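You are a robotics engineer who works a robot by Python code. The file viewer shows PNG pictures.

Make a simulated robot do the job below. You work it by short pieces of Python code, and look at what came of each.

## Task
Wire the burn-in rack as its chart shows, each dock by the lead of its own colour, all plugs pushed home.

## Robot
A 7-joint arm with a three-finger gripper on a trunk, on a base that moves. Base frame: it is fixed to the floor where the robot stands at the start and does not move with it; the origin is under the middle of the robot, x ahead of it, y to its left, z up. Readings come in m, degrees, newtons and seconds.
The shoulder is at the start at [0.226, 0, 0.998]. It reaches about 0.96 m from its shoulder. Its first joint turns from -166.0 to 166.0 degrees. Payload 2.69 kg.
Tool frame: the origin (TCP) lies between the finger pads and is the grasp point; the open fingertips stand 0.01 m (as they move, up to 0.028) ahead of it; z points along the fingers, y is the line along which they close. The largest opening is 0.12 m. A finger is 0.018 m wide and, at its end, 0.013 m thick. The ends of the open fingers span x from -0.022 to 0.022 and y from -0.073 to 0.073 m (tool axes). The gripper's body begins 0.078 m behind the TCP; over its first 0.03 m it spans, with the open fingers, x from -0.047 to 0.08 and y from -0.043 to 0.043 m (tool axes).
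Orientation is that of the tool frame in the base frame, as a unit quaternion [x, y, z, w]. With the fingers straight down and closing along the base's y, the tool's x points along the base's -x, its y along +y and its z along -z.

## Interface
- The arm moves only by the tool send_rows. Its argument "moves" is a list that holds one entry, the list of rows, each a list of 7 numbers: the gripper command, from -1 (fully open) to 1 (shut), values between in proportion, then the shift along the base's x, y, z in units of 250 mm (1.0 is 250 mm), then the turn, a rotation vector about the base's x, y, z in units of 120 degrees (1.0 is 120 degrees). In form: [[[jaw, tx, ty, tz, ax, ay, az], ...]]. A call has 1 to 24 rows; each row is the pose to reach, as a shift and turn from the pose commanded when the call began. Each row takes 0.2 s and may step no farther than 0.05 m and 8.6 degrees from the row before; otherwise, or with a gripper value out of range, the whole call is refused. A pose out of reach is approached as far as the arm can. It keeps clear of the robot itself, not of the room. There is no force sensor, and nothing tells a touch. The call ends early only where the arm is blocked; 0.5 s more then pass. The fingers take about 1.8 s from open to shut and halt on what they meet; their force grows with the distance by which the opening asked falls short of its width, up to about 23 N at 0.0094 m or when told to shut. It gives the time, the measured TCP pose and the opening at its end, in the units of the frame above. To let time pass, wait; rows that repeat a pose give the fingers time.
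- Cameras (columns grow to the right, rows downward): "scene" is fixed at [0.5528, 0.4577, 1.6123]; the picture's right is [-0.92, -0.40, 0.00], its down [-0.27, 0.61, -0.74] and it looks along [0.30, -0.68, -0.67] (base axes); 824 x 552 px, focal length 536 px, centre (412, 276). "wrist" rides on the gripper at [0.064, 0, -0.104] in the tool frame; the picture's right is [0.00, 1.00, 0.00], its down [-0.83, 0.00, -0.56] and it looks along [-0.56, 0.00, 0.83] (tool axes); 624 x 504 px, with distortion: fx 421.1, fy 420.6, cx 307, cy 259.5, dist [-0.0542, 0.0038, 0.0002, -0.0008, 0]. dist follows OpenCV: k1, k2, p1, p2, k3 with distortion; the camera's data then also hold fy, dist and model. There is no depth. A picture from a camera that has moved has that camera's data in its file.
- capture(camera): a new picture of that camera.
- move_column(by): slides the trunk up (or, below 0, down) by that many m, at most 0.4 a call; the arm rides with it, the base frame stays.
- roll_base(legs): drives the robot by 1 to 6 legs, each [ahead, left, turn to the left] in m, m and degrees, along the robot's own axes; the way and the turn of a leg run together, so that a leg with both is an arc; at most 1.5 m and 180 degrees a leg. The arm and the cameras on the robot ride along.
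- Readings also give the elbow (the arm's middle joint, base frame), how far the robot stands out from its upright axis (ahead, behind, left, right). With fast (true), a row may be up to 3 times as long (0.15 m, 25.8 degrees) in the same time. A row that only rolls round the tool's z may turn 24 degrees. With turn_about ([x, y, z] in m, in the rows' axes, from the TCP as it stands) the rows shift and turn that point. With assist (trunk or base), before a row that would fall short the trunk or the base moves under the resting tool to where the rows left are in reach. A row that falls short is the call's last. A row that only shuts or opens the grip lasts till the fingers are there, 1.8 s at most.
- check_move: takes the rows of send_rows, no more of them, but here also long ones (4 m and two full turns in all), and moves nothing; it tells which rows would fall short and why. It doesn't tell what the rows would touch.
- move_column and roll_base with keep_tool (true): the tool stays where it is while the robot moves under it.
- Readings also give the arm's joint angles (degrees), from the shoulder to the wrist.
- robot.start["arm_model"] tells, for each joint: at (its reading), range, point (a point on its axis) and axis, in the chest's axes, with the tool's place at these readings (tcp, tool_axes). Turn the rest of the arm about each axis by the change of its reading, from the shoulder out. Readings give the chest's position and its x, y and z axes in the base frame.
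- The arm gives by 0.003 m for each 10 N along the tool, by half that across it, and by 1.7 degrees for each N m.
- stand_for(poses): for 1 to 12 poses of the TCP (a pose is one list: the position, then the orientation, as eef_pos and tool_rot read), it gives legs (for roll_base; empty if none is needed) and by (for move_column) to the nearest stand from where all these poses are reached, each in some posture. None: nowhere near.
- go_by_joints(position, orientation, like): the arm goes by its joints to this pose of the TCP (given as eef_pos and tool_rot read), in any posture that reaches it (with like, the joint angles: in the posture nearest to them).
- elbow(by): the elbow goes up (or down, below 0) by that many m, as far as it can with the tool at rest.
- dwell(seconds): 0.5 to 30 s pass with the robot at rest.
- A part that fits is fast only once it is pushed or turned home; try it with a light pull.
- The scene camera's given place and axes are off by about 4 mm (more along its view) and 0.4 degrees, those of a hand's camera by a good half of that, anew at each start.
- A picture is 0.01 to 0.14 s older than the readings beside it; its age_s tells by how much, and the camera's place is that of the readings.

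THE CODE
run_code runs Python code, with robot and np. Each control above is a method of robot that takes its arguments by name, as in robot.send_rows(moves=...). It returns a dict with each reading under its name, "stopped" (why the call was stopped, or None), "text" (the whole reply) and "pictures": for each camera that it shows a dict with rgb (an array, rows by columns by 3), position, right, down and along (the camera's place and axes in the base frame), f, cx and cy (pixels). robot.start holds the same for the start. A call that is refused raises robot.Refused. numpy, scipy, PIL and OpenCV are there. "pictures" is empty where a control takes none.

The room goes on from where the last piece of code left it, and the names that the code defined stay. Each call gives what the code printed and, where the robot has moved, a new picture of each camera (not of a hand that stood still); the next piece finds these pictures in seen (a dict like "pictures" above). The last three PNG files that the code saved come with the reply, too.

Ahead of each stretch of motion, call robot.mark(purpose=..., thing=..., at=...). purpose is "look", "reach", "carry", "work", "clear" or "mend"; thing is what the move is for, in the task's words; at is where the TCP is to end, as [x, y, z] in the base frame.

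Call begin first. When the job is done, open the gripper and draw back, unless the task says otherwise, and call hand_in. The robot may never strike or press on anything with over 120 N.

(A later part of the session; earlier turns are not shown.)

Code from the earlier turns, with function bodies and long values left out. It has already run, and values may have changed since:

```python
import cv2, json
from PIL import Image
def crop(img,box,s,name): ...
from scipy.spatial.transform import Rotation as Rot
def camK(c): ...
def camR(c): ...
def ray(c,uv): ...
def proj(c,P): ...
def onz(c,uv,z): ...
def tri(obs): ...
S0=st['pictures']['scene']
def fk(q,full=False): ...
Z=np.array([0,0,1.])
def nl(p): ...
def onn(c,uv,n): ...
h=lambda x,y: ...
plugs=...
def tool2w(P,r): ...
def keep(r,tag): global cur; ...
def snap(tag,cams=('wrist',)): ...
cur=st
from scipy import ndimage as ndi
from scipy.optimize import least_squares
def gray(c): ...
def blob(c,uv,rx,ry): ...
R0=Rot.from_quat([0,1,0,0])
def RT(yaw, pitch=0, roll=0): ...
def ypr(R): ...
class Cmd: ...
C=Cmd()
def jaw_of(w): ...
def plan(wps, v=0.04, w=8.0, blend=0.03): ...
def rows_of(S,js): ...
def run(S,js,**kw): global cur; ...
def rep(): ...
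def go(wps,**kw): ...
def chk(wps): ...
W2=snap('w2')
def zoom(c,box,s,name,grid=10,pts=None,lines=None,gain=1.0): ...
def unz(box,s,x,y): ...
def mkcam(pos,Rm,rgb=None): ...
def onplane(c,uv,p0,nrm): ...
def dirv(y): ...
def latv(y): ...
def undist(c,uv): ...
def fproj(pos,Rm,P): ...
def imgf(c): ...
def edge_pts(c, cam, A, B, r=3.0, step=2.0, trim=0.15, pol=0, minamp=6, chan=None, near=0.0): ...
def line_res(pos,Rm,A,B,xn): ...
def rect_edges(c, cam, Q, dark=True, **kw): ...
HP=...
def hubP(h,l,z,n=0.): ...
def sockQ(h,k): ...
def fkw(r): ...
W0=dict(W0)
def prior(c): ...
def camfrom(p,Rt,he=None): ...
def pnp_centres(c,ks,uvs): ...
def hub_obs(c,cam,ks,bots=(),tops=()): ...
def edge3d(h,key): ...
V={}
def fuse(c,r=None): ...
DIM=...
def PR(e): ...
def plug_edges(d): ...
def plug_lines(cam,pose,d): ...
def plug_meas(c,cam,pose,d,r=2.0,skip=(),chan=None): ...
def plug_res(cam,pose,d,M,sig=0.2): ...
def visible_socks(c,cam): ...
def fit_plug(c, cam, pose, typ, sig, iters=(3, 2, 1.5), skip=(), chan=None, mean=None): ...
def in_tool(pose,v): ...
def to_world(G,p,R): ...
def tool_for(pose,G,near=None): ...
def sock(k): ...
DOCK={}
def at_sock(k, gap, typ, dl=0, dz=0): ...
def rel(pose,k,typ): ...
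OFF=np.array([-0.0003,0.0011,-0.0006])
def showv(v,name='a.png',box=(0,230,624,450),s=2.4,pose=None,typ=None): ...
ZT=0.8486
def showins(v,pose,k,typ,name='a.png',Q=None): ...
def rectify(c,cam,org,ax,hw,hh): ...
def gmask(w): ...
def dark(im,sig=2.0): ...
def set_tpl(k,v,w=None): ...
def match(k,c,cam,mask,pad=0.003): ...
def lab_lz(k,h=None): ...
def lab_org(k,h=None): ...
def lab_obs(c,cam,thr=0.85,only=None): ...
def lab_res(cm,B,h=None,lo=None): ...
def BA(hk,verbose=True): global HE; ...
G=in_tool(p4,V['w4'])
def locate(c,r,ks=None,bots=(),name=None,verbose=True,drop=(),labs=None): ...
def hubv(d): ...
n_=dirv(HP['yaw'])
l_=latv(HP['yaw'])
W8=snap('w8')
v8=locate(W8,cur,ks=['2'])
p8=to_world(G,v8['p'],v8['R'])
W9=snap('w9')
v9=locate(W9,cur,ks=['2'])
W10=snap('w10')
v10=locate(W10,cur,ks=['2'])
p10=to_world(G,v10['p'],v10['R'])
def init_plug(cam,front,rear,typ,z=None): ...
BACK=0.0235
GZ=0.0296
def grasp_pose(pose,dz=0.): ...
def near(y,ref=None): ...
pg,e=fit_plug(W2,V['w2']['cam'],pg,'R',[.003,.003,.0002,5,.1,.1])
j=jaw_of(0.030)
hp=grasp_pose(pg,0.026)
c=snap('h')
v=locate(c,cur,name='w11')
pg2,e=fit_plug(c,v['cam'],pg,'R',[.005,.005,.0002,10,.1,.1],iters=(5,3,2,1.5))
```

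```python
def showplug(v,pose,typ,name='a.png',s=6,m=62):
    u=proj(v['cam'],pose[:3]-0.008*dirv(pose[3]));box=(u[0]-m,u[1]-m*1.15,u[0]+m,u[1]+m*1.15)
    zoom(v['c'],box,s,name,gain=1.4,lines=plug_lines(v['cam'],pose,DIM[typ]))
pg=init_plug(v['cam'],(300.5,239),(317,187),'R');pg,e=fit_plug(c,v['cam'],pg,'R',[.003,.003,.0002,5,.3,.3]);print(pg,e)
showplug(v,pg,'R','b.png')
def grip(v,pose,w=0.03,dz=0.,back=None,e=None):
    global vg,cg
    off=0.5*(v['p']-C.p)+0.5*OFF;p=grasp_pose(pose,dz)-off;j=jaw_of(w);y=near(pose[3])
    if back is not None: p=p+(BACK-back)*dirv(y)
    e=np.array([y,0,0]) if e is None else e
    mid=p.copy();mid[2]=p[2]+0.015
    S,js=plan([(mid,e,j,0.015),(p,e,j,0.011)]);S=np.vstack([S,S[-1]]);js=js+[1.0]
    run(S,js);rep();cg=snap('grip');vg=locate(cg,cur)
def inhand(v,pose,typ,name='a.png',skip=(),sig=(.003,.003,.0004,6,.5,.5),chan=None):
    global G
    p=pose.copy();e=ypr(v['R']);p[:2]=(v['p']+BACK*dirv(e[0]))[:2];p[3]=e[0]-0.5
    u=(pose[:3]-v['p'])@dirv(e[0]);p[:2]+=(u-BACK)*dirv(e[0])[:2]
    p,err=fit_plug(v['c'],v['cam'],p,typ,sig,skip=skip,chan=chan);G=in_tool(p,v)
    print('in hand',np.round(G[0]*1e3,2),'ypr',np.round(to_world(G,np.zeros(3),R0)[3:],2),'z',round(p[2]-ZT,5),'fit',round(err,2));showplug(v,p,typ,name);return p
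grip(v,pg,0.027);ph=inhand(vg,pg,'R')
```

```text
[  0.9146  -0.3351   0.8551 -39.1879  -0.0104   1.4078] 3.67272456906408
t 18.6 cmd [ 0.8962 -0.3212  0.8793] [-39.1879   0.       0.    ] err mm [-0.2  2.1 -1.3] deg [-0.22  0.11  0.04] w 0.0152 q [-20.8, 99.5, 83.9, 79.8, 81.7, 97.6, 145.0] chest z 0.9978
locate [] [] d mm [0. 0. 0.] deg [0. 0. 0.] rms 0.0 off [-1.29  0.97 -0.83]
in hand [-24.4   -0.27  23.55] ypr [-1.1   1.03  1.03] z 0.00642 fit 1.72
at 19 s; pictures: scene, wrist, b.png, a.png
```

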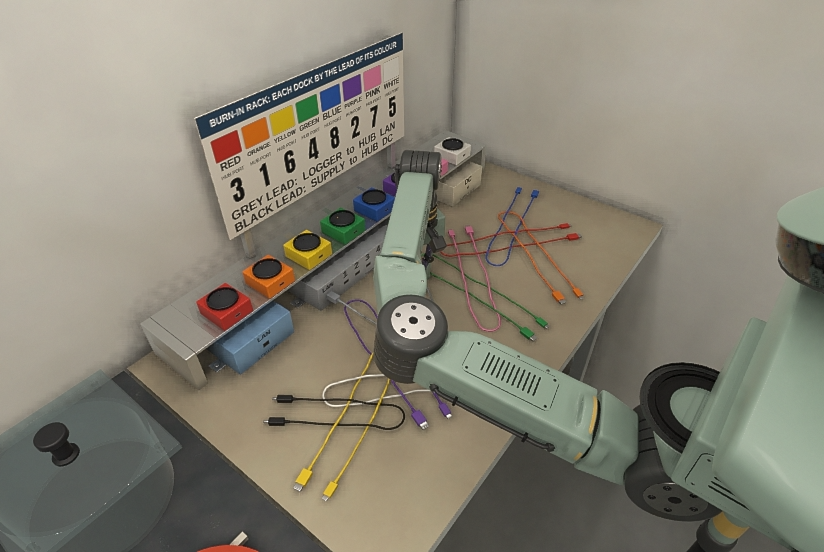

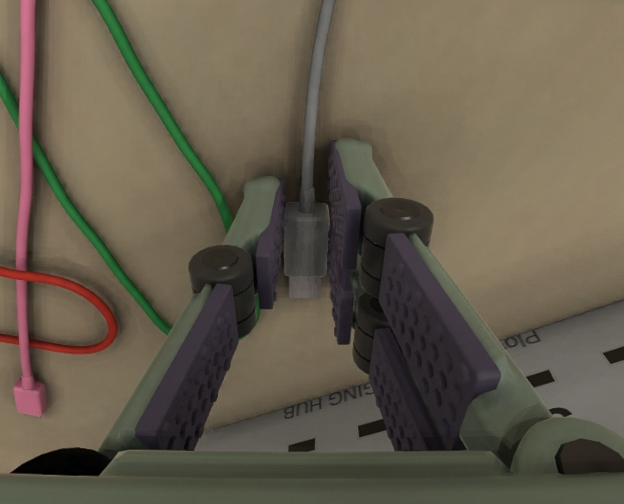

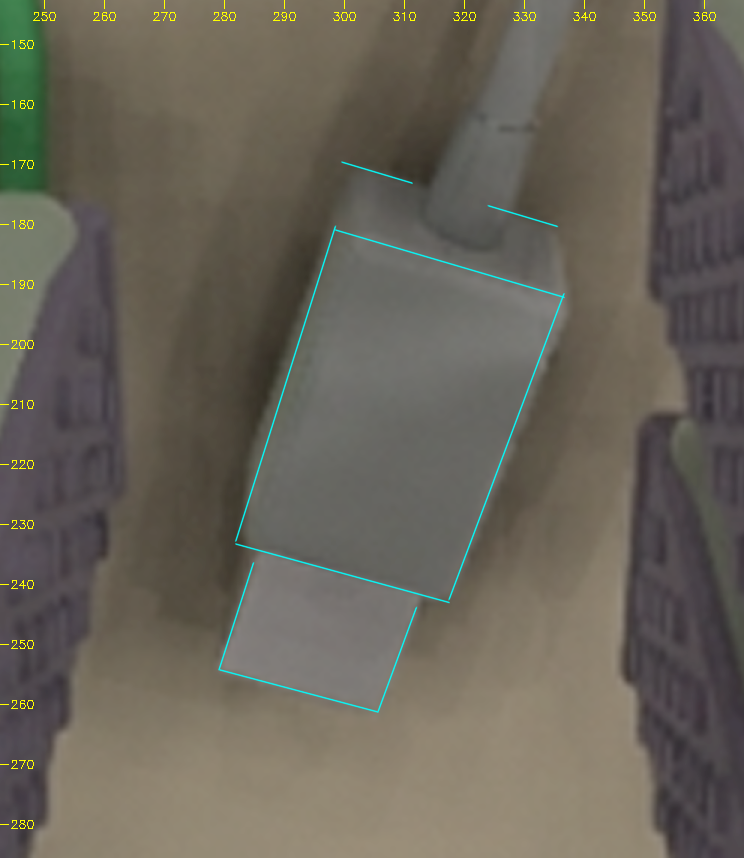

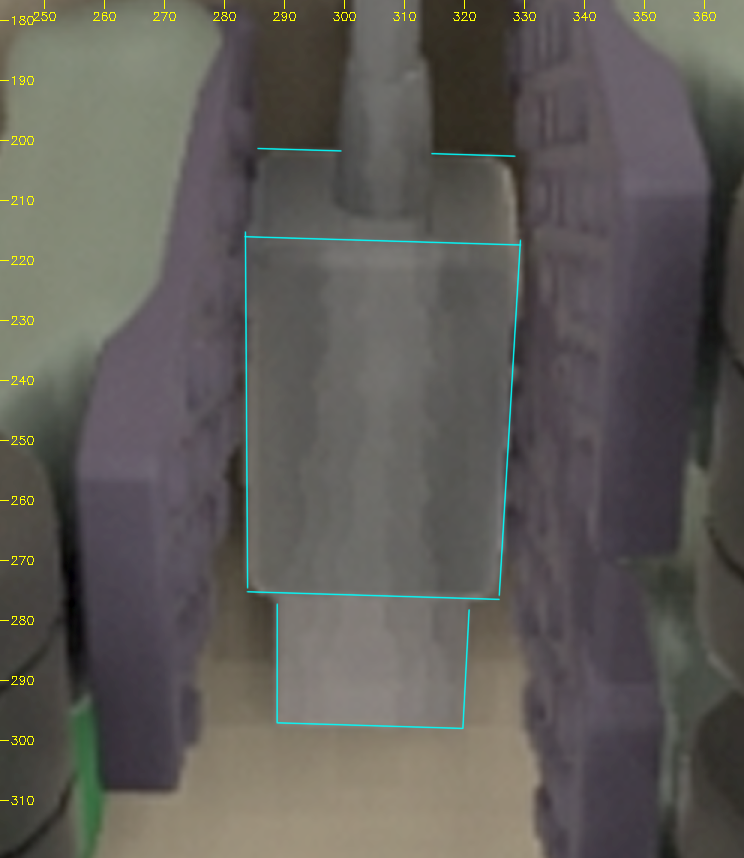

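```python
def rob(r,k=1.5): return r/np.sqrt(np.sqrt(1+(r/k)**2))
def plug_edges(d,cp=None):
    L_,W,H,sl,sw,sh=[d[k] for k in ('L','W','H','sl','sw','sh')];w=W/2;h=H/2;a=sw/2;b=sh/2;k=0.0003
    zl=zr=h-2*k;bl=br=b
    if cp is not None:
        if cp[1]>w+0.004: zl=-h+2*k
        if cp[1]<-w-0.004: zr=-h+2*k
        if cp[1]>a+0.004: bl=-b
        if cp[1]<-a-0.004: br=-b
    return {'front':([0-k*.3,-w,h-k*.3],[0-k*.3,w,h-k*.3]),'reartop':([-L_,-w,h],[-L_,w,h]),'rearbotL':([-L_+k*.3,w*.35,-h+k*.3],[-L_+k*.3,w,-h+k*.3]),'rearbotR':([-L_+k*.3,-w,-h+k*.3],[-L_+k*.3,-w*.35,-h+k*.3]),
      'left':([-L_,w,zl],[0,w,zl]),'right':([-L_,-w,zr],[0,-w,zr]),'sleft':([0.002,a,bl],[sl,a,bl]),'sright':([0.002,-a,br],[sl,-a,br]),'tip':([sl,-a,b],[sl,a,b])}
def cploc(cam,pose): return PR(pose[3:]).inv().apply(cam['position']-pose[:3])
def plug_lines(cam,pose,d):
    R=PR(pose[3:]);return [proj(cam,pose[:3]+R.apply(np.array(e))) for e in plug_edges(d,cploc(cam,pose)).values()]
def plug_meas(c,cam,pose,d,r=2.0,skip=(),chan=None):
    R=PR(pose[3:]);out={};cp=cploc(cam,pose)
    for k,e in plug_edges(d,cp).items():
        if k in skip: continue
        A,B=pose[:3]+R.apply(np.array(e));pt=edge_pts(c,cam,A,B,r=r,step=1.5,trim=0.15,minamp=1.5,near=r*1.2,chan=chan if k[0]!='s' and k!='tip' else None)
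        if len(pt)>1: out[k]=(pt,undist(c,pt),cp)
    return out
def plug_res(cam,pose,d,M,sig=0.2):
    R=PR(pose[3:]);Rm=camR(cam);out=[];E=None
    for k,(pt,xn,cp) in M.items():
        E=E or plug_edges(d,cp)
        A,B=pose[:3]+R.apply(np.array(E[k]));out.append(rob(line_res(cam['position'],Rm,A,B,xn)/(sig*(2.5 if k=='reartop' else 1)))/np.sqrt(len(xn)/2))
    return np.concatenate(out)
def fit_plug(c,cam,pose,typ,sig,iters=(3,2,1.5),skip=(),chan=None,mean=None):
    d=DIM[typ];x=np.array(pose,float);mean=x.copy() if mean is None else np.array(mean,float);sig=np.array(sig,float)
    for rad in iters:
        M=plug_meas(c,cam,x,d,r=rad,skip=skip,chan=chan)
        s=least_squares(lambda y:np.r_[(y-mean)/sig,plug_res(cam,y,d,M)],x,x_scale=[1e-3]*3+[1]*3);x=s.x
    return x,np.sqrt((s.fun[6:]**2).sum()/max(1,2*len(M)))
def inhand(v,pose,typ,name='a.png',skip=(),sig=(.003,.003,.0003,6,.3,.3),chan=None,flat=True):
    global G
    p=pose.copy();e=ypr(v['R']);u=(pose[:3]-v['p'])@dirv(e[0]);p[:2]=(v['p']+u*dirv(e[0]))[:2];p[3]=e[0]-0.5
    if flat: p[2]=ZT+DIM[typ]['H']/2+0.0003;p[4:]=0
    p,err=fit_plug(v['c'],v['cam'],p,typ,sig,skip=skip,chan=chan);G=in_tool(p,v)
    print('in hand',np.round(G[0]*1e3,2),'ypr',np.round(to_world(G,np.zeros(3),R0)[3:],2),'z',round(p[2]-ZT,5),'fit',round(err,2))
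    if name: showplug(v,p,typ,name)
    return p
ph=inhand(vg,pg,'R',None)
for n in ('w1','w5','w6'):
    v=V[n];pt=edge_pts(v['c'],v['cam'],hubP(HP,0.272,HP['bot']),hubP(HP,0.30 if n!='w1' else 0.38,HP['bot']),r=3,step=5,trim=0,chan=(1,0,-1),minamp=2)
    print(n,np.round(np.mean([hubv(q-hubP(HP,0,0)) for q in onz(v['cam'],pt,HP['z']+HP['bot'])],0)*1e3,2))
pa,ea=tool_for(at_sock('LOG',0.045,'R',dz=0.022),G,-13);pb,eb=tool_for(at_sock('LOG',0.020,'R'),G,-13);pc,ec=tool_for(at_sock('LOG',0.006,'R'),G,-13)
print(pc,ec);ec[1:]=0
wp=[(C.p+[0,0,0.03],C.e,1,0.02),(C.p+[0.01,0.05,0.05],[-25,0,0],1,0.04),(pa-OFF-0.05*l_,ec,1,0.04),(pb-OFF,ec,1,0.02),(pc-OFF,ec,1,0.008)]
chk(wp+[(pc+0.02*n_,ec,1)])
```

```text
in hand [-24.36  -0.36  23.59] ypr [-1.18  0.26  0.01] z 0.00637 fit 1.25
w1 [ -0.27 325.93 -24.38]
w5 [  0.62 286.22 -24.38]
w6 [  0.68 286.25 -24.38]
[ 1.0287 -0.0095  0.8977] [-12.3509  -0.2557  -0.0061]
every row is in reach
at 19 s; pictures: scene, wrist
```

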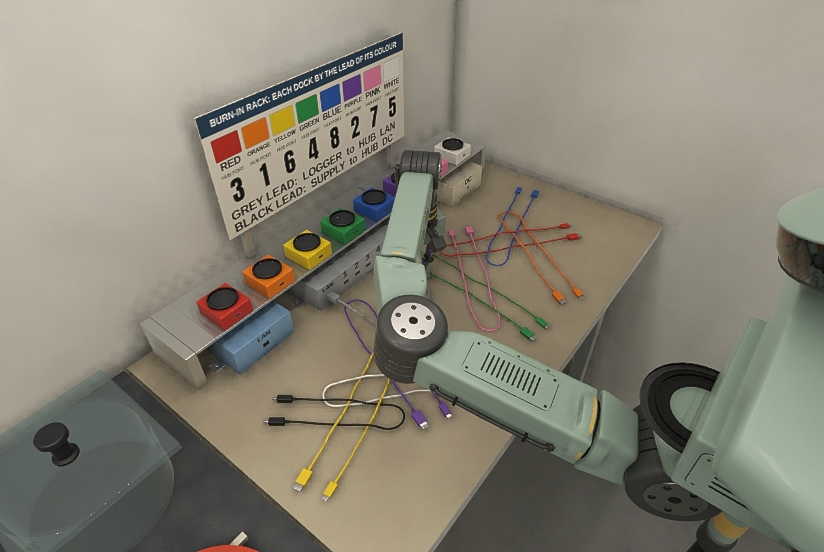

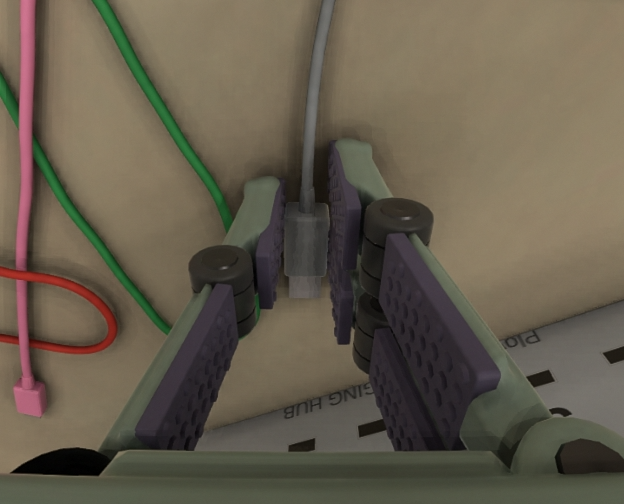

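```python
robot.mark(purpose='carry',thing='grey lead, second plug to logger',at=[float(x) for x in pc])
go(wp)
c=snap('so');v=locate(c,cur,ks=['LOG'],drop=[('LOG',0)],name='w12')
p=to_world(G,v['p'],v['R']);print(rel(p,'LOG','R'))
showins(v,p,'LOG','R')
```

```text
t 22.2 cmd [ 1.029  -0.0106  0.8983] [-12.3509   0.       0.    ] err mm [ 1.1  1.7 -0.8] deg [ 0.18 -0.13  0.1 ] w 0.0152 q [-47.4, 99.9, 82.6, 68.5, 83.4, 100.4, 155.6] chest z 0.9978
locate ['LOG'] ['LOG'] d mm [0.63 1.03 0.12] deg [-0.   -0.01  0.  ] rms 1.05 off [ 0.75  1.91 -0.1 ]
[4.6443 1.0641 0.5826 0.1778 0.1336 0.1079]
at 22 s; pictures: scene, wrist, a.png
```

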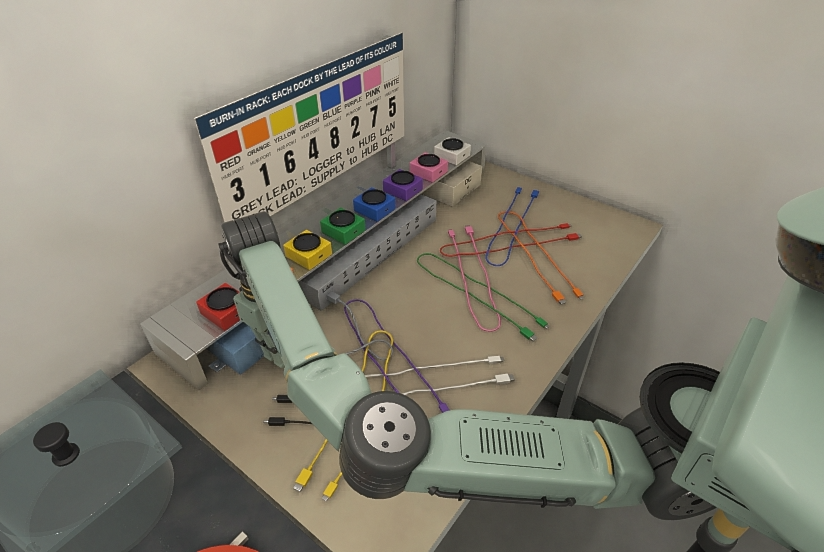

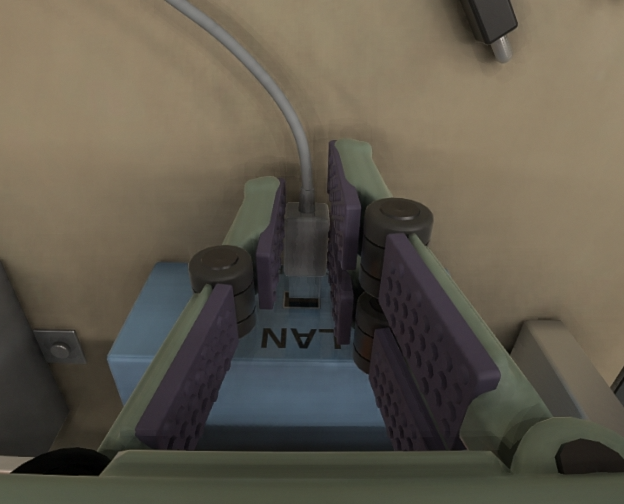

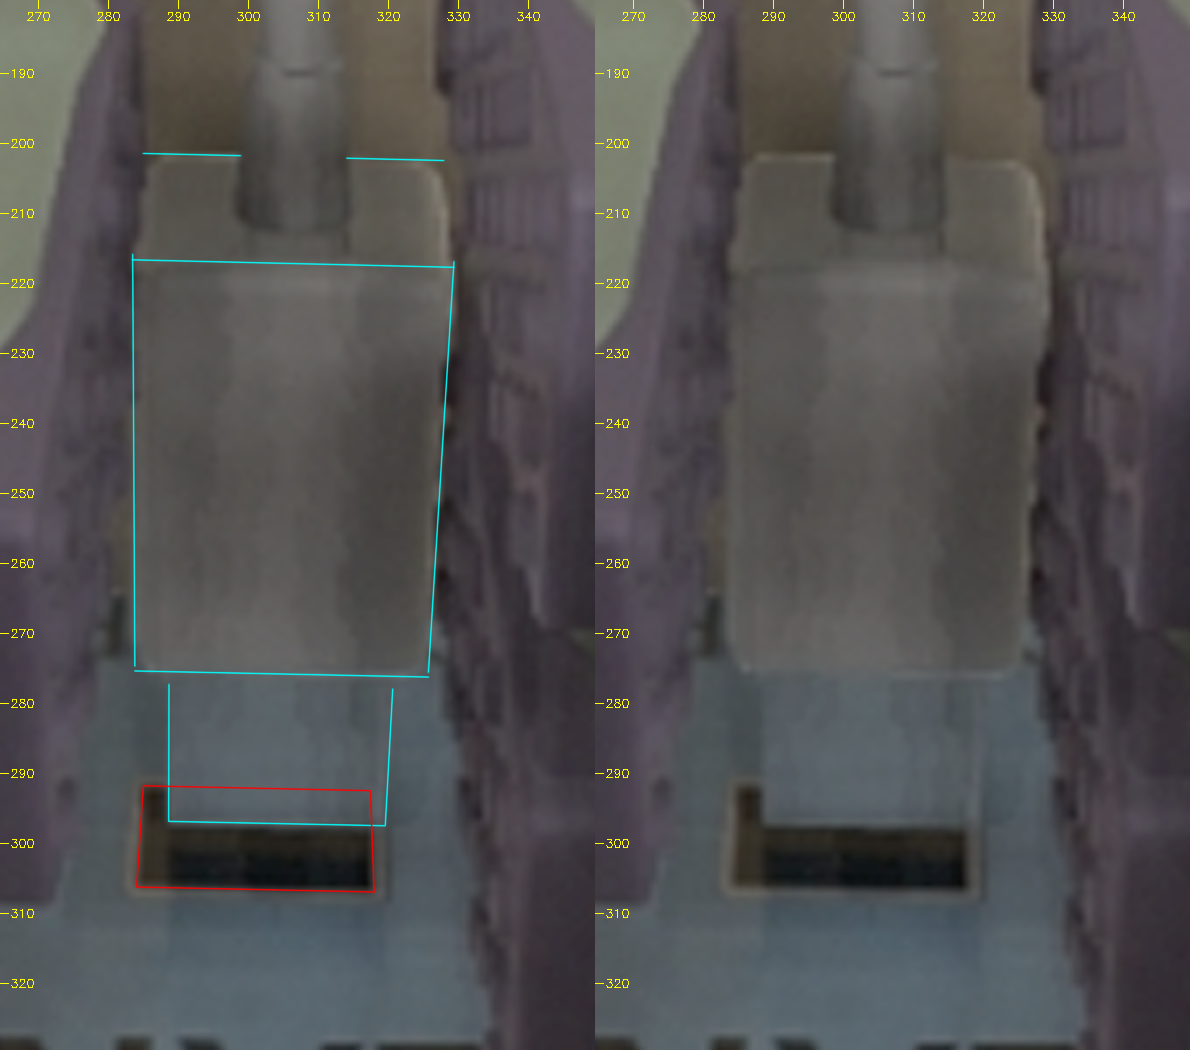

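```python
robot.mark(purpose='work',thing='grey plug into logger LAN',at=[float(x) for x in C.p+0.016*n_])
def nudge(dn,dl,dz,dy=0,v=0.003,de=(0,0)):
    return go([(C.p+(dn*n_+dl*l_+dz*Z)*1e-3,C.e+[dy,de[0],de[1]],C.jaw,v)])
def look(k,typ,**kw):
    global c,v,p
    c=snap('so');v=locate(c,cur,**kw);p=to_world(G,v['p'],v['R']);r=rel(p,k,typ);print('gap,lat,vert,yaw,pitch,roll',np.round(r,2));showins(v,p,k,typ,Q=sockO(k));return r
def sockO(k):
    if k in ('DC','SUP'):
        s=sock(k);t=np.linspace(0,2*np.pi,25);return s[:3]+0.0033*(np.outer(np.cos(t),latv(s[3]))+np.outer(np.sin(t),Z))
    if k in DOCK:
        s=sock(k);return np.array([s[:3]+a*0.00475*latv(s[3])+b*0.00185*Z for a,b in ((-1,-1),(1,-1),(1,1),(-1,1),(-1,-1))])
    return sockQ(HP,k)[[0,1,2,3,0]]
nudge(3.3,-1.0,-0.5,-0.15)
look('LOG','R',ks=[])
```

```text
t 22.8 cmd [ 1.032  -0.0124  0.8978] [-12.5009   0.       0.    ] err mm [-0.5  2.1 -1. ] deg [ 0.21 -0.13  0.1 ] w 0.0152 q [-46.9, 99.9, 82.7, 67.9, 83.5, 100.4, 155.8] chest z 0.9978
locate [] ['LOG'] d mm [0.45 0.87 0.23] deg [-0. -0.  0.] rms 0.09 off [-0.6   1.62 -0.01]
gap,lat,vert,yaw,pitch,roll [ 2.7  -0.29  0.17  0.06  0.13  0.11]
at 23 s; pictures: scene, wrist, a.png
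```

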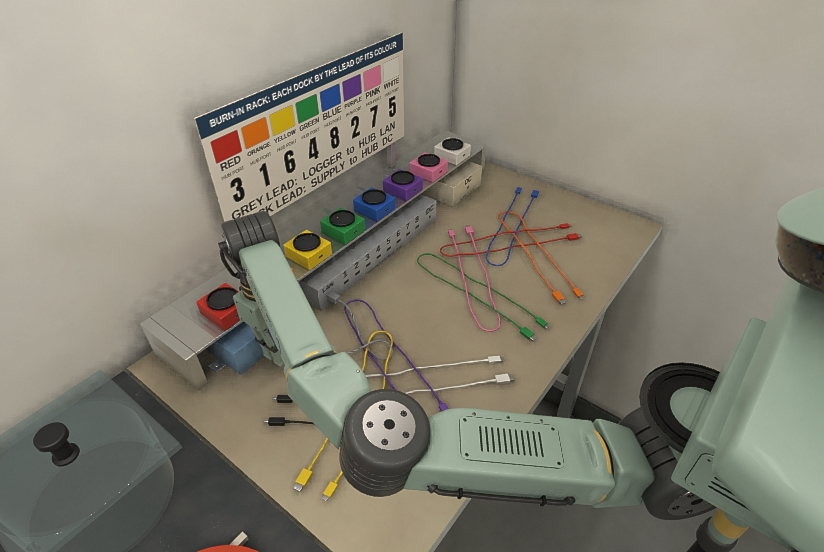

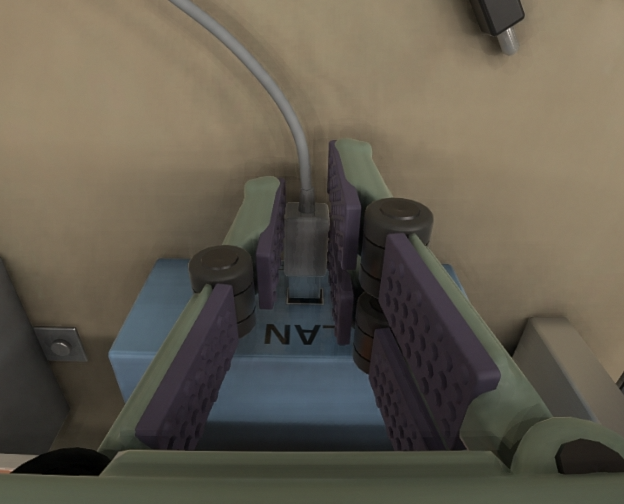

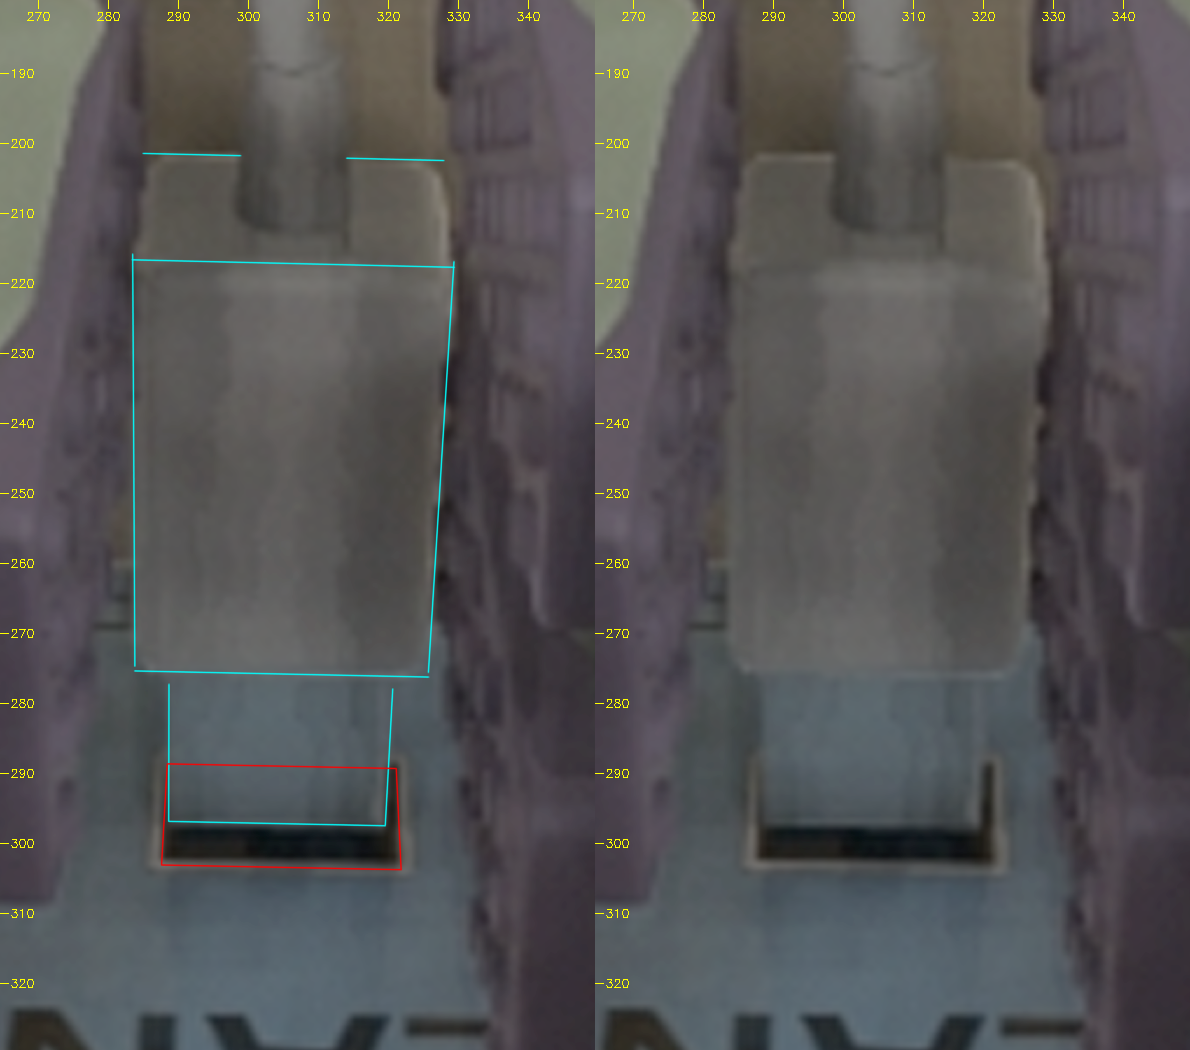

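```python
def insert(k,typ,r,enter=3.0,**kw):
    # start the tip into the hole with the last correction; returns the new reading
    go([(C.p+(max(r[0]-1.0,0.3)*n_-r[1]*l_-r[2]*Z)*1e-3,C.e+[-r[3]*0.7,0,0],1,0.003),(C.p+((r[0]+enter+0.4)*n_-r[1]*l_-r[2]*Z)*1e-3,C.e+[-r[3]*0.7,0,0],1,0.003)])
    return look(k,typ,**kw)
def home(k,typ,r,extra=2.8,pull=4.0,**kw):
    lag=hubv(v['p']-C.p)[0]*1e3-OFFN
    nudge(DIM[typ]['sl']*1e3+r[0]+lag+extra,0,0,v=0.004);r1=look(k,typ,**kw)
    if r1[0]>-DIM[typ]['sl']*1e3+0.6: print('NOT HOME');return r1
    nudge(-pull,0,0,v=0.004);return look(k,typ,**kw)
OFFN=-0.4
r=insert('LOG','R',np.array([2.7,-0.2,0.17,0,0,0]),ks=[])
if r[0]<-1.3: r=home('LOG','R',r,ks=[])
```

```text
t 23.9 cmd [ 1.0379 -0.0136  0.8977] [-12.5009   0.       0.    ] err mm [-0.4  0.9 -0.4] deg [ 0.21 -0.13  0.1 ] w 0.0152 q [-45.9, 99.9, 83.0, 66.0, 83.7, 100.4, 156.7] chest z 0.9978
locate [] ['LOG'] d mm [0.27 0.86 0.1 ] deg [ 0. -0.  0.] rms 0.07 off [-0.59  1.74 -0.26]
gap,lat,vert,yaw,pitch,roll [-3.41  0.03 -0.26  0.06  0.13  0.11]
t 24.8 cmd [ 1.048  -0.016   0.8977] [-12.5009   0.       0.    ] err mm [-3.3  3.2  0.6] deg [ 0.1  -0.35  0.08] w 0.0152 q [-44.0, 100.0, 83.4, 62.7, 83.9, 100.8, 158.3] chest z 0.9966
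locate [] [] d mm [0. 0. 0.] deg [0. 0. 0.] rms 0.0 off [-3.73  1.05  0.19]
gap,lat,vert,yaw,pitch,roll [-10.47  -0.74   0.06  -0.05  -0.1    0.08]
NOT HOME
at 25 s; pictures: scene, wrist, a.png
```

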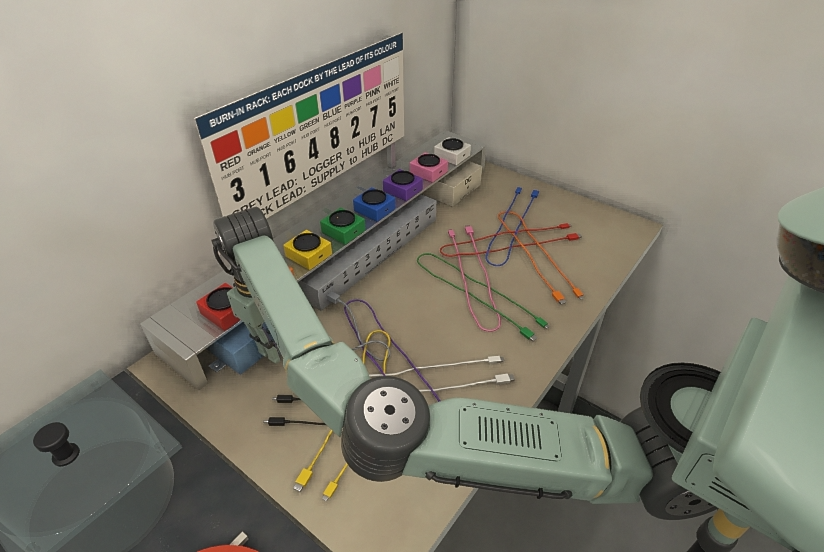

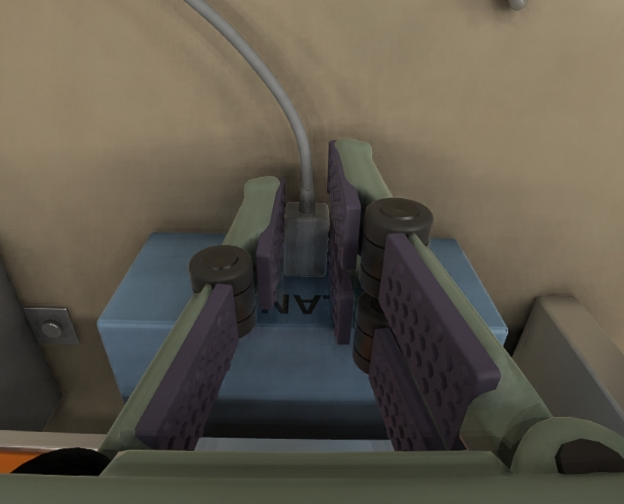

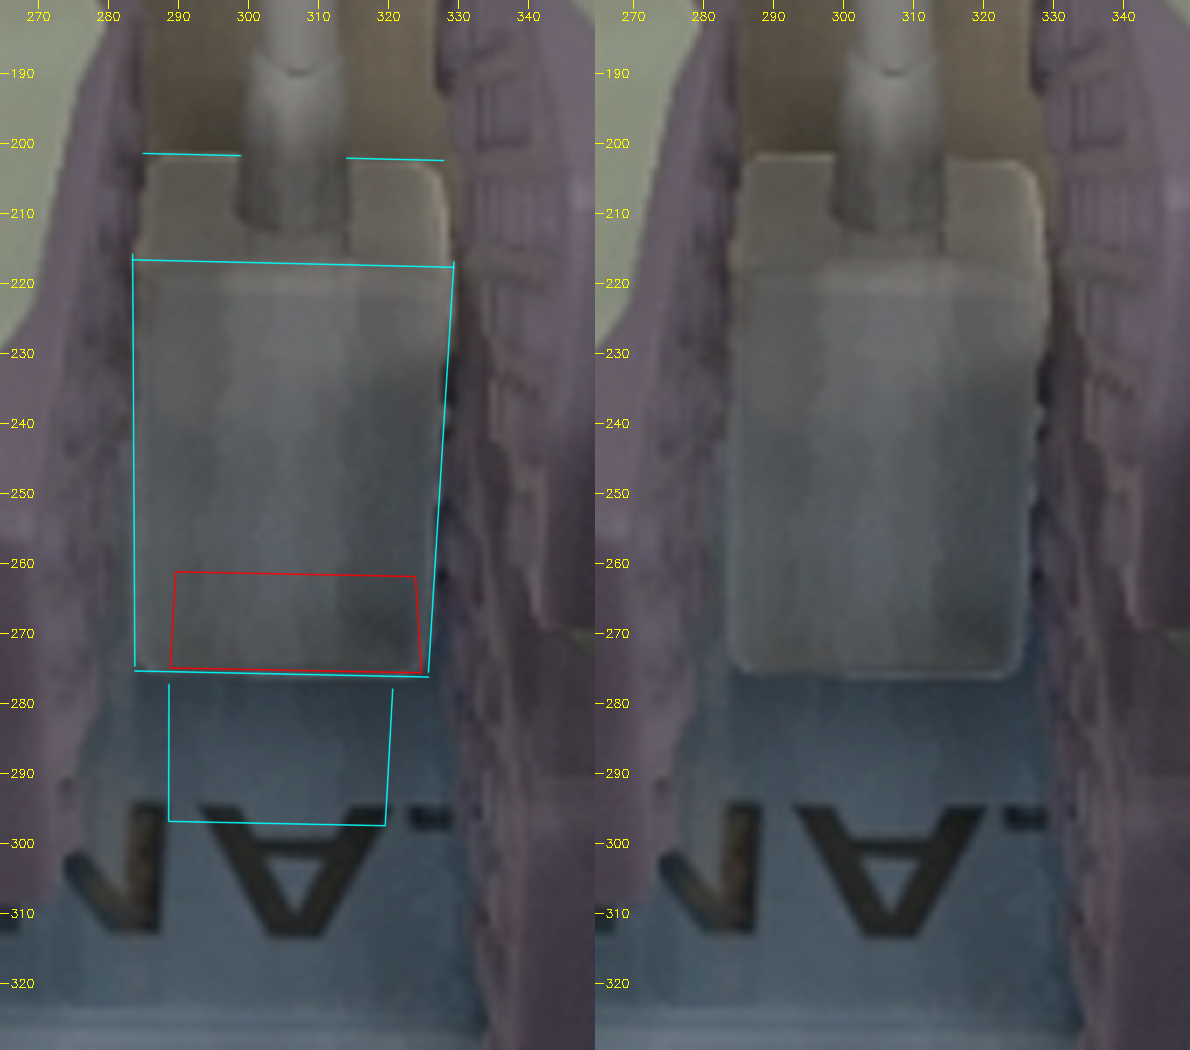

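```python
def shift(c0,c1,box):
    x0,y0,x1,y1=box;a=ndi.gaussian_filter(gray(c0),0.8);b=ndi.gaussian_filter(gray(c1),0.8);yy,xx=np.mgrid[y0:y1,x0:x1]
    A=np.c_[a[yy,xx].ravel(),np.ones(xx.size),xx.ravel(),yy.ravel()];Qm,_=np.linalg.qr(A)
    def f(s):
        t=ndi.map_coordinates(b,[yy+s[1],xx+s[0]],order=3,prefilter=False).ravel();return t-Qm@(Qm.T@t)
    return least_squares(f,[0.1,0.1]).x
c0=c
nudge(1.0,0,0);c1=snap('p');print('push shift px',shift(c0,c1,(282,286,326,320)))
nudge(-5.4,0,0,v=0.004);c2=snap('p');print('pull shift px',shift(c0,c2,(282,286,326,320)),'plug',shift(c0,c2,(280,195,332,222)))
```

```text
t 25.2 cmd [ 1.0489 -0.0162  0.8977] [-12.5009   0.       0.    ] err mm [-4.1  3.3  0.7] deg [ 0.1  -0.58  0.05] w 0.0152 q [-43.8, 100.0, 83.5, 62.2, 83.9, 101.0, 158.4] chest z 0.9967
push shift px [ 0.0075 -0.5948]
t 26.0 cmd [ 1.0437 -0.015   0.8977] [-12.5009   0.       0.    ] err mm [0.8 2.1 0.3] deg [0.21 0.1  0.13] w 0.0152 q [-44.6, 100.0, 83.3, 63.8, 84.0, 100.3, 157.6] chest z 0.9981
pull shift px [ 0.0904 -0.1796] plug [-0.0144 -0.085 ]
at 26 s; pictures: scene, wrist
```

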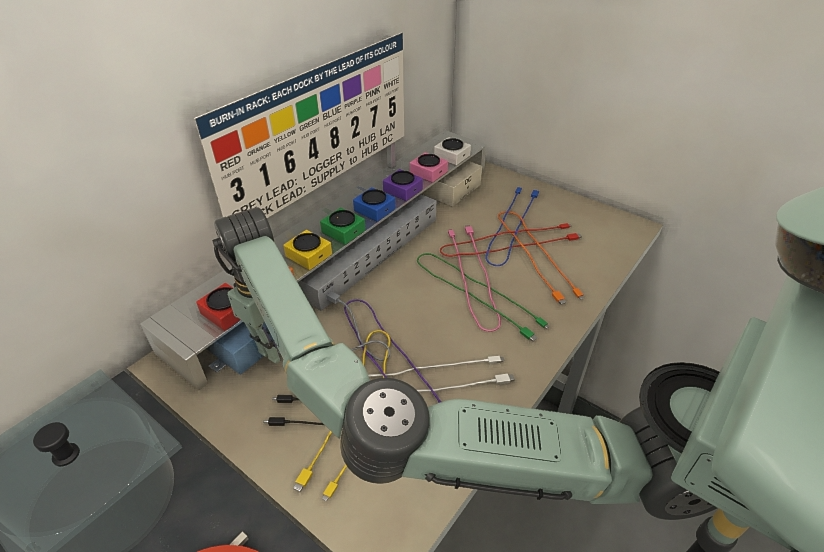

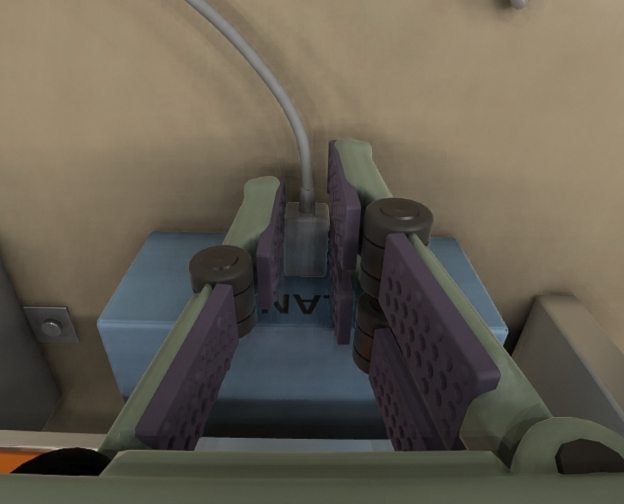

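```python
bx=(282,281,326,315)
print('hub: push',shift(W8,W9,bx),'pull',shift(W8,W10,bx))
for a_,b_ in ((W8,c0),(W9,c1),(W10,c2)):
    def sh(c0_,c1_,box,s0):
        x0,y0,x1,y1=box;a=ndi.gaussian_filter(gray(c0_),0.8);b=ndi.gaussian_filter(gray(c1_),0.8);yy,xx=np.mgrid[y0:y1,x0:x1]
        A=np.c_[a[yy,xx].ravel(),np.ones(xx.size),xx.ravel(),yy.ravel()];Qm,_=np.linalg.qr(A)
        def f(s):
            t=ndi.map_coordinates(b,[yy+s[1],xx+s[0]],order=3,prefilter=False).ravel();return (t-Qm@(Qm.T@t))/t.std()
        return least_squares(f,s0).x
    print('label',sh(a_,b_,(286,284,322,312),[-0.5,5.]),'plug rear',sh(a_,b_,(288,192,326,203),[0.1,4.5]))
Image.fromarray(np.hstack([zoom(k,(275,185,340,320),8,None,gain=1.5) for k in (W10,c2)])).save('a.png')
```

```text
hub: push [ 0.0733 -0.1643] pull [-0.1201  0.2093]
label [-0.9295  5.6237] plug rear [0.3791 3.9145]
label [-0.9908  5.1834] plug rear [0.2646 3.8002]
label [-0.7118  5.2188] plug rear [0.2022 4.2581]
at 26 s; pictures: a.png
```

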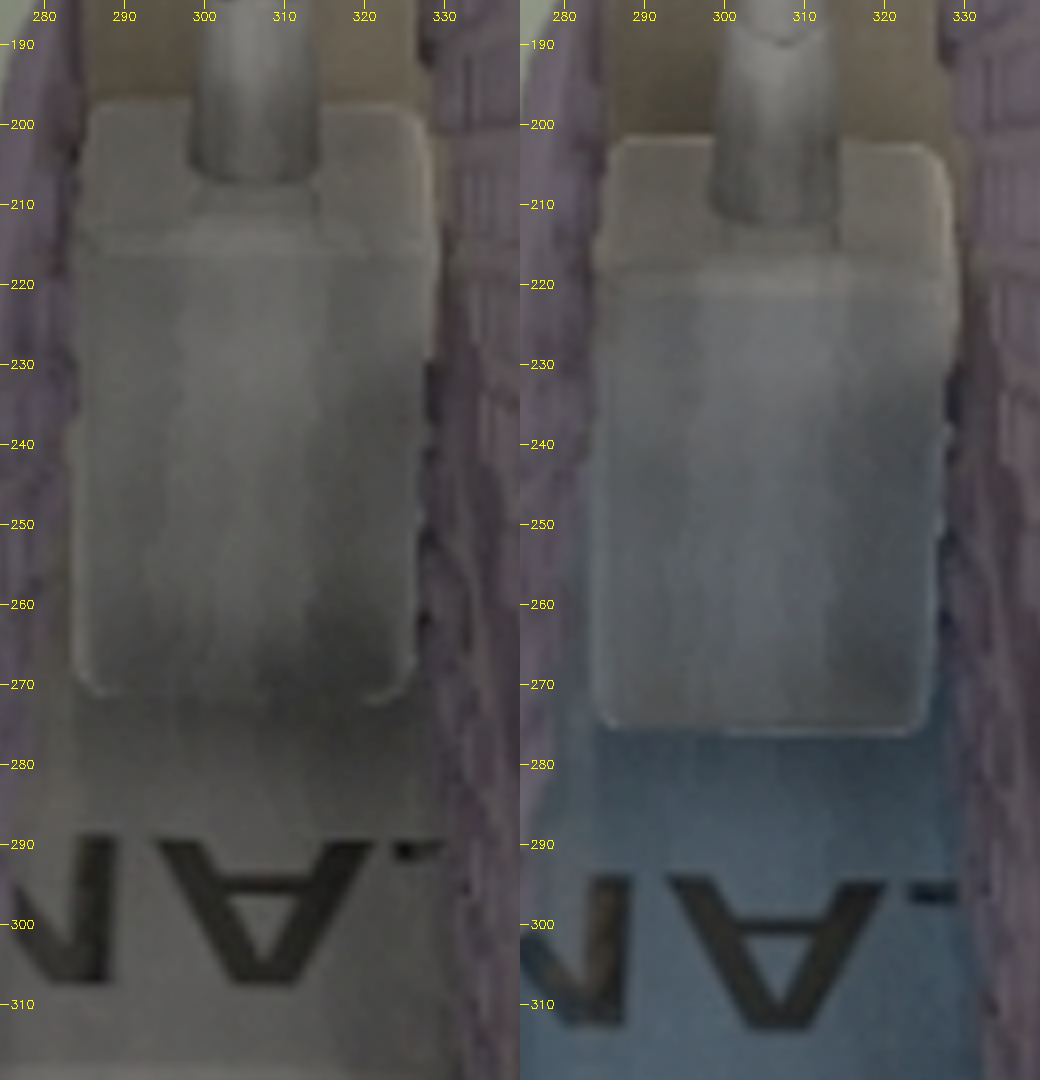

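```python
HP['log']=0.3300
sp={'LAN':h(315,918),'1':h(450,812),'2':h(540,743),'3':h(627,677),'4':h(711,611),'5':h(791,550),'6':h(869,488),'7':h(943,430),'8':h(1016,373),'DC':h(1119,294),'LOG':(130+953/7-.5,240+728/7-.5)}
P3=[sock(k)[:3] for k in sp];U=[blob(S0,sp[k],4,3) for k in sp]
cw0=mkcam(*camfrom(*fuse(W0)),W0['rgb']);cw1=V['w1']['cam']
for uv1,uvs,cm,z in [((353,107),(503,378.5),cw1,.0075),((316,149),(494.3,358.7),cw1,.006),((483,158),(445,409.2),cw1,.006),((203,133),(526.8,332.7),cw1,.0075),((150,121),(541.5,321.7),cw1,.006),((52,135),(558.3,295),cw1,.0075),((518,403),(303.3,477),cw0,.005),((527,380),(330.3,489),cw0,.004)]:
    P3.append(onz(cm,uv1,ZT+z));U.append(uvs)
P3=np.array(P3);U=np.array(U);sg=np.r_[[0.3]*11,[0.8]*8]
def scam(x):
    Rm=camR(S0)@Rot.from_rotvec(x[3:]).as_matrix();return dict(position=S0['position']+x[:3],right=Rm[:,0],down=Rm[:,1],along=Rm[:,2],f=536.,cx=412.,cy=276.)
s=least_squares(lambda x:np.r_[((proj(scam(x),P3)-U)/sg[:,None]).ravel(),x[:3]/0.006,x[3:]/0.01],np.zeros(6),x_scale=1e-3)
SC=scam(s.x);print(s.x[:3]*1e3,np.degrees(s.x[3:]));print(np.round(proj(SC,P3)-U,1).T)
def hubc(p): return hubv(np.array(p[:3])-hubP(HP,0,0))
def hw(n,l,z): return hubP(HP,l,0,n)*[1,1,0]+[0,0,z]
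for k,(a_,b_) in plugs.items():
    p_=onz(SC,a_,ZT+.005);q_=onz(SC,b_,ZT+.003);print(k,p_,hubc(p_)[:2],round(np.degrees(np.arctan2(*(p_-q_)[1::-1]))))
print(init_plug(cw0,(527.3,402),(509,404.5),'A'))
print('edge',[hubc(onz(SC,u,ZT))[:2] for u in ((432,550),(660,226),(128,370),(335,551),(488,166))])
```

```text
[ 8.6867 -1.225  -2.9263] [ 0.4399 -0.5057 -0.209 ]
[[-0.1 -0.2 -0.1  0.1 -0.1 -0.  -0.1 -0.1 -0.2  0.8  0.2 -0.4 -0.1  0.1 -0.3  0.2 -1.   0.5 -0.5]
 [ 0.2 -0.   0.1 -0.  -0.  -0.1 -0.2 -0.3 -0.3  0.7 -0.  -0.8 -0.2 -0.  -0.9  0.2  0.4  0.9  0.1]]
whA [ 0.6569 -0.1351  0.8536] [-0.3735  0.1215] -146
whC [ 0.6842 -0.171   0.8536] [-0.3385  0.093 ] -148
puA [ 0.7583 -0.0032  0.8536] [-0.3057  0.2735] 143
puC [ 0.7254 -0.0348  0.8536] [-0.3303  0.235 ] 140
yeA [0.8741 0.162  0.8536] [-0.2318  0.4612] 91
yeC [0.8279 0.162  0.8536] [-0.2767  0.4504] 89
grA [ 0.6464 -0.2556  0.8536] [-0.3555  0.0019] 146
grC [ 0.6286 -0.2953  0.8536] [-0.3635 -0.0409] 146
gy1 [ 0.9129 -0.288   0.8536] [-0.0888  0.0328] -8
gy2 [ 0.9072 -0.3285  0.8536] [-0.0849 -0.008 ] -10
bk1 [0.9801 0.0555 0.8536] [-0.1038  0.3824] 29
bk2 [0.967  0.0982 0.8536] [-0.1265  0.4209] 27
orA [ 0.6157 -0.3823  0.8536] [-0.3557 -0.1285] 133
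orC [ 0.5817 -0.4094  0.8536] [-0.3824 -0.1628] 131
reA [ 0.6294 -0.5913  0.8536] [-0.2935 -0.3284] -149
reC [ 0.6563 -0.6246  0.8536] [-0.2595 -0.3546] -151
blA [ 0.7552 -0.7323  0.8536] [-0.1381 -0.4362] -90
blC [ 0.7979 -0.7298  0.8536] [-0.0973 -0.4237] -89
piA [ 0.8563 -0.5195  0.8536] [-0.0896 -0.2056] -55
piC [ 0.89   -0.4896  0.8536] [-0.0639 -0.1687] -52
[  0.8675   0.172    0.8528 101.1145   0.       0.    ]
edge [array([-0.4431,  0.4258]), array([-0.4369, -0.4996]), array([0.1678, 0.5103]), array([-0.34  ,  0.5073]), array([ 0.0345, -0.4889])]
at 26 s; pictures: none, as the robot has not moved
```

```python
def hsv_mask(c,col):
    im=c['rgb'];h_=cv2.cvtColor(im,cv2.COLOR_RGB2HSV).astype(float);H,S_,Vv=h_[...,0]*2,h_[...,1]/255,h_[...,2]/255
    dh=lambda a:np.abs((H-a+180)%360-180)
    bgv=np.median(Vv[:300])
    return {'yellow':(dh(50)<12)&(S_>.55),'orange':(dh(25)<12)&(S_>.6),'red':(dh(0)<12)&(S_>.55),'green':(dh(130)<25)&(S_>.45),'blue':(dh(218)<20)&(S_>.5),'purple':(dh(275)<18)&(S_>.42),'pink':(dh(338)<16)&(S_>.25)&(Vv>.35),'white':(S_<.2)&(Vv>bgv*1.12),'black':(Vv<bgv*.45)&(S_<.45)}[col]
def detect(v,col,typ,prior_,R=0.03,dyaw=45,name='a.png',z=None):
    d=DIM[typ];zc=ZT+d['H']/2+0.0002 if z is None else z;m=hsv_mask(v['c'],col).astype(np.float32);st_=0.0005
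    g=np.arange(-R-0.03,R+0.03,st_);ctr=prior_[:3]-d['L']/2*dirv(prior_[3]);X,Y=np.meshgrid(ctr[0]+g,ctr[1]+g)
    uv=proj(v['cam'],np.c_[X.ravel(),Y.ravel(),np.full(X.size,zc+0.001)]).astype(np.float32).reshape(*X.shape,2)
    top=cv2.remap(m,uv[...,0],uv[...,1],cv2.INTER_LINEAR,borderValue=0);best=(-9,)
    k=np.arange(-0.026,0.0261,st_);KX,KY=np.meshgrid(k,k)
    for y in prior_[3]+np.arange(-dyaw,dyaw+1,2.):
        a=KX*np.cos(np.radians(y))+KY*np.sin(np.radians(y));b=-KX*np.sin(np.radians(y))+KY*np.cos(np.radians(y))
        ins=(np.abs(a)<d['L']/2+0.001)&(np.abs(b)<d['W']/2);cab=(a<0)&(np.abs(b)<0.002)&(a>-d['L']/2-0.01)&~ins
        ring=(np.abs(a)<d['L']/2+0.005)&(np.abs(b)<d['W']/2+0.004)&~ins&~((a<0)&(np.abs(b)<0.003))
        sc_=cv2.filter2D(top,-1,(ins/ins.sum()-0.7*ring/ring.sum()+0.1*cab/cab.sum()).astype(np.float32),borderType=cv2.BORDER_CONSTANT)
        i=np.unravel_index(sc_.argmax(),sc_.shape)
        if sc_[i]>best[0]: best=(sc_[i],X[i],Y[i],y)
    p0=np.r_[np.array([best[1],best[2],zc])+d['L']/2*dirv(best[3]),best[3],0,0]
    p,e=fit_plug(v['c'],v['cam'],p0,typ,[.002,.002,.0002,4,.3,.3],iters=(3.5,2,1.5))
    print('detect',col,typ,'score',round(float(best[0]),2),p,'fit',round(e,2),'hub',hubc(p)[:2])
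    if name: showplug(v,p,typ,name,s=5)
    return p
def release(w=0.030):
    run(np.r_[[np.r_[C.p,C.e]]],[jaw_of(w)])
def hover(pose,via=(),w=0.030,h=0.027,yaw=None,v_=0.045,check=False):
    global c,v
    y=pose[3] if yaw is None else yaw;hp=grasp_pose(pose,h)-OFF;j=jaw_of(w)
    wp=list(via)+[(hp+[0,0,0.014],y,j,v_),(hp,y,j,0.02)]
    if check: return chk(wp)
    go(wp);c=snap('hover');v=locate(c,cur)
py=np.array([0.872,0.173,0.853,89,0,0]);j=jaw_of(0.03)
via=[(C.p-0.006*n_+0.025*Z,C.e,j,0.02),(C.p-0.05*n_+0.04*Z+0.02*l_,C.e+[10,0,0],j,0.04)]
robot.mark(purpose='clear',thing='grey plug in logger',at=[float(x) for x in via[0][0]])
release()
robot.mark(purpose='reach',thing='yellow lead, hub plug',at=[float(x) for x in grasp_pose(py)])
hover(py,via);py=detect(v,'yellow','A',py);V['yA']=v
```

```text
t 30.3 cmd [0.8719 0.1484 0.9058] [89.  0.  0.] err mm [-1.5  1.5 -1.8] deg [ 0.11  0.08 -0.08] w 0.03 q [-84.9, 104.4, 80.2, 103.4, 73.8, 95.8, 56.0] chest z 0.9982
locate [] [] d mm [0. 0. 0.] deg [0. 0. 0.] rms 0.0 off [-1.62  1.06 -0.79]
detect yellow A score 1.05 [ 0.8729  0.1746  0.8525 91.0939 -0.1854  0.0522] fit 1.99 hub [-0.2359  0.4732]
at 30 s; pictures: scene, wrist, a.png
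```

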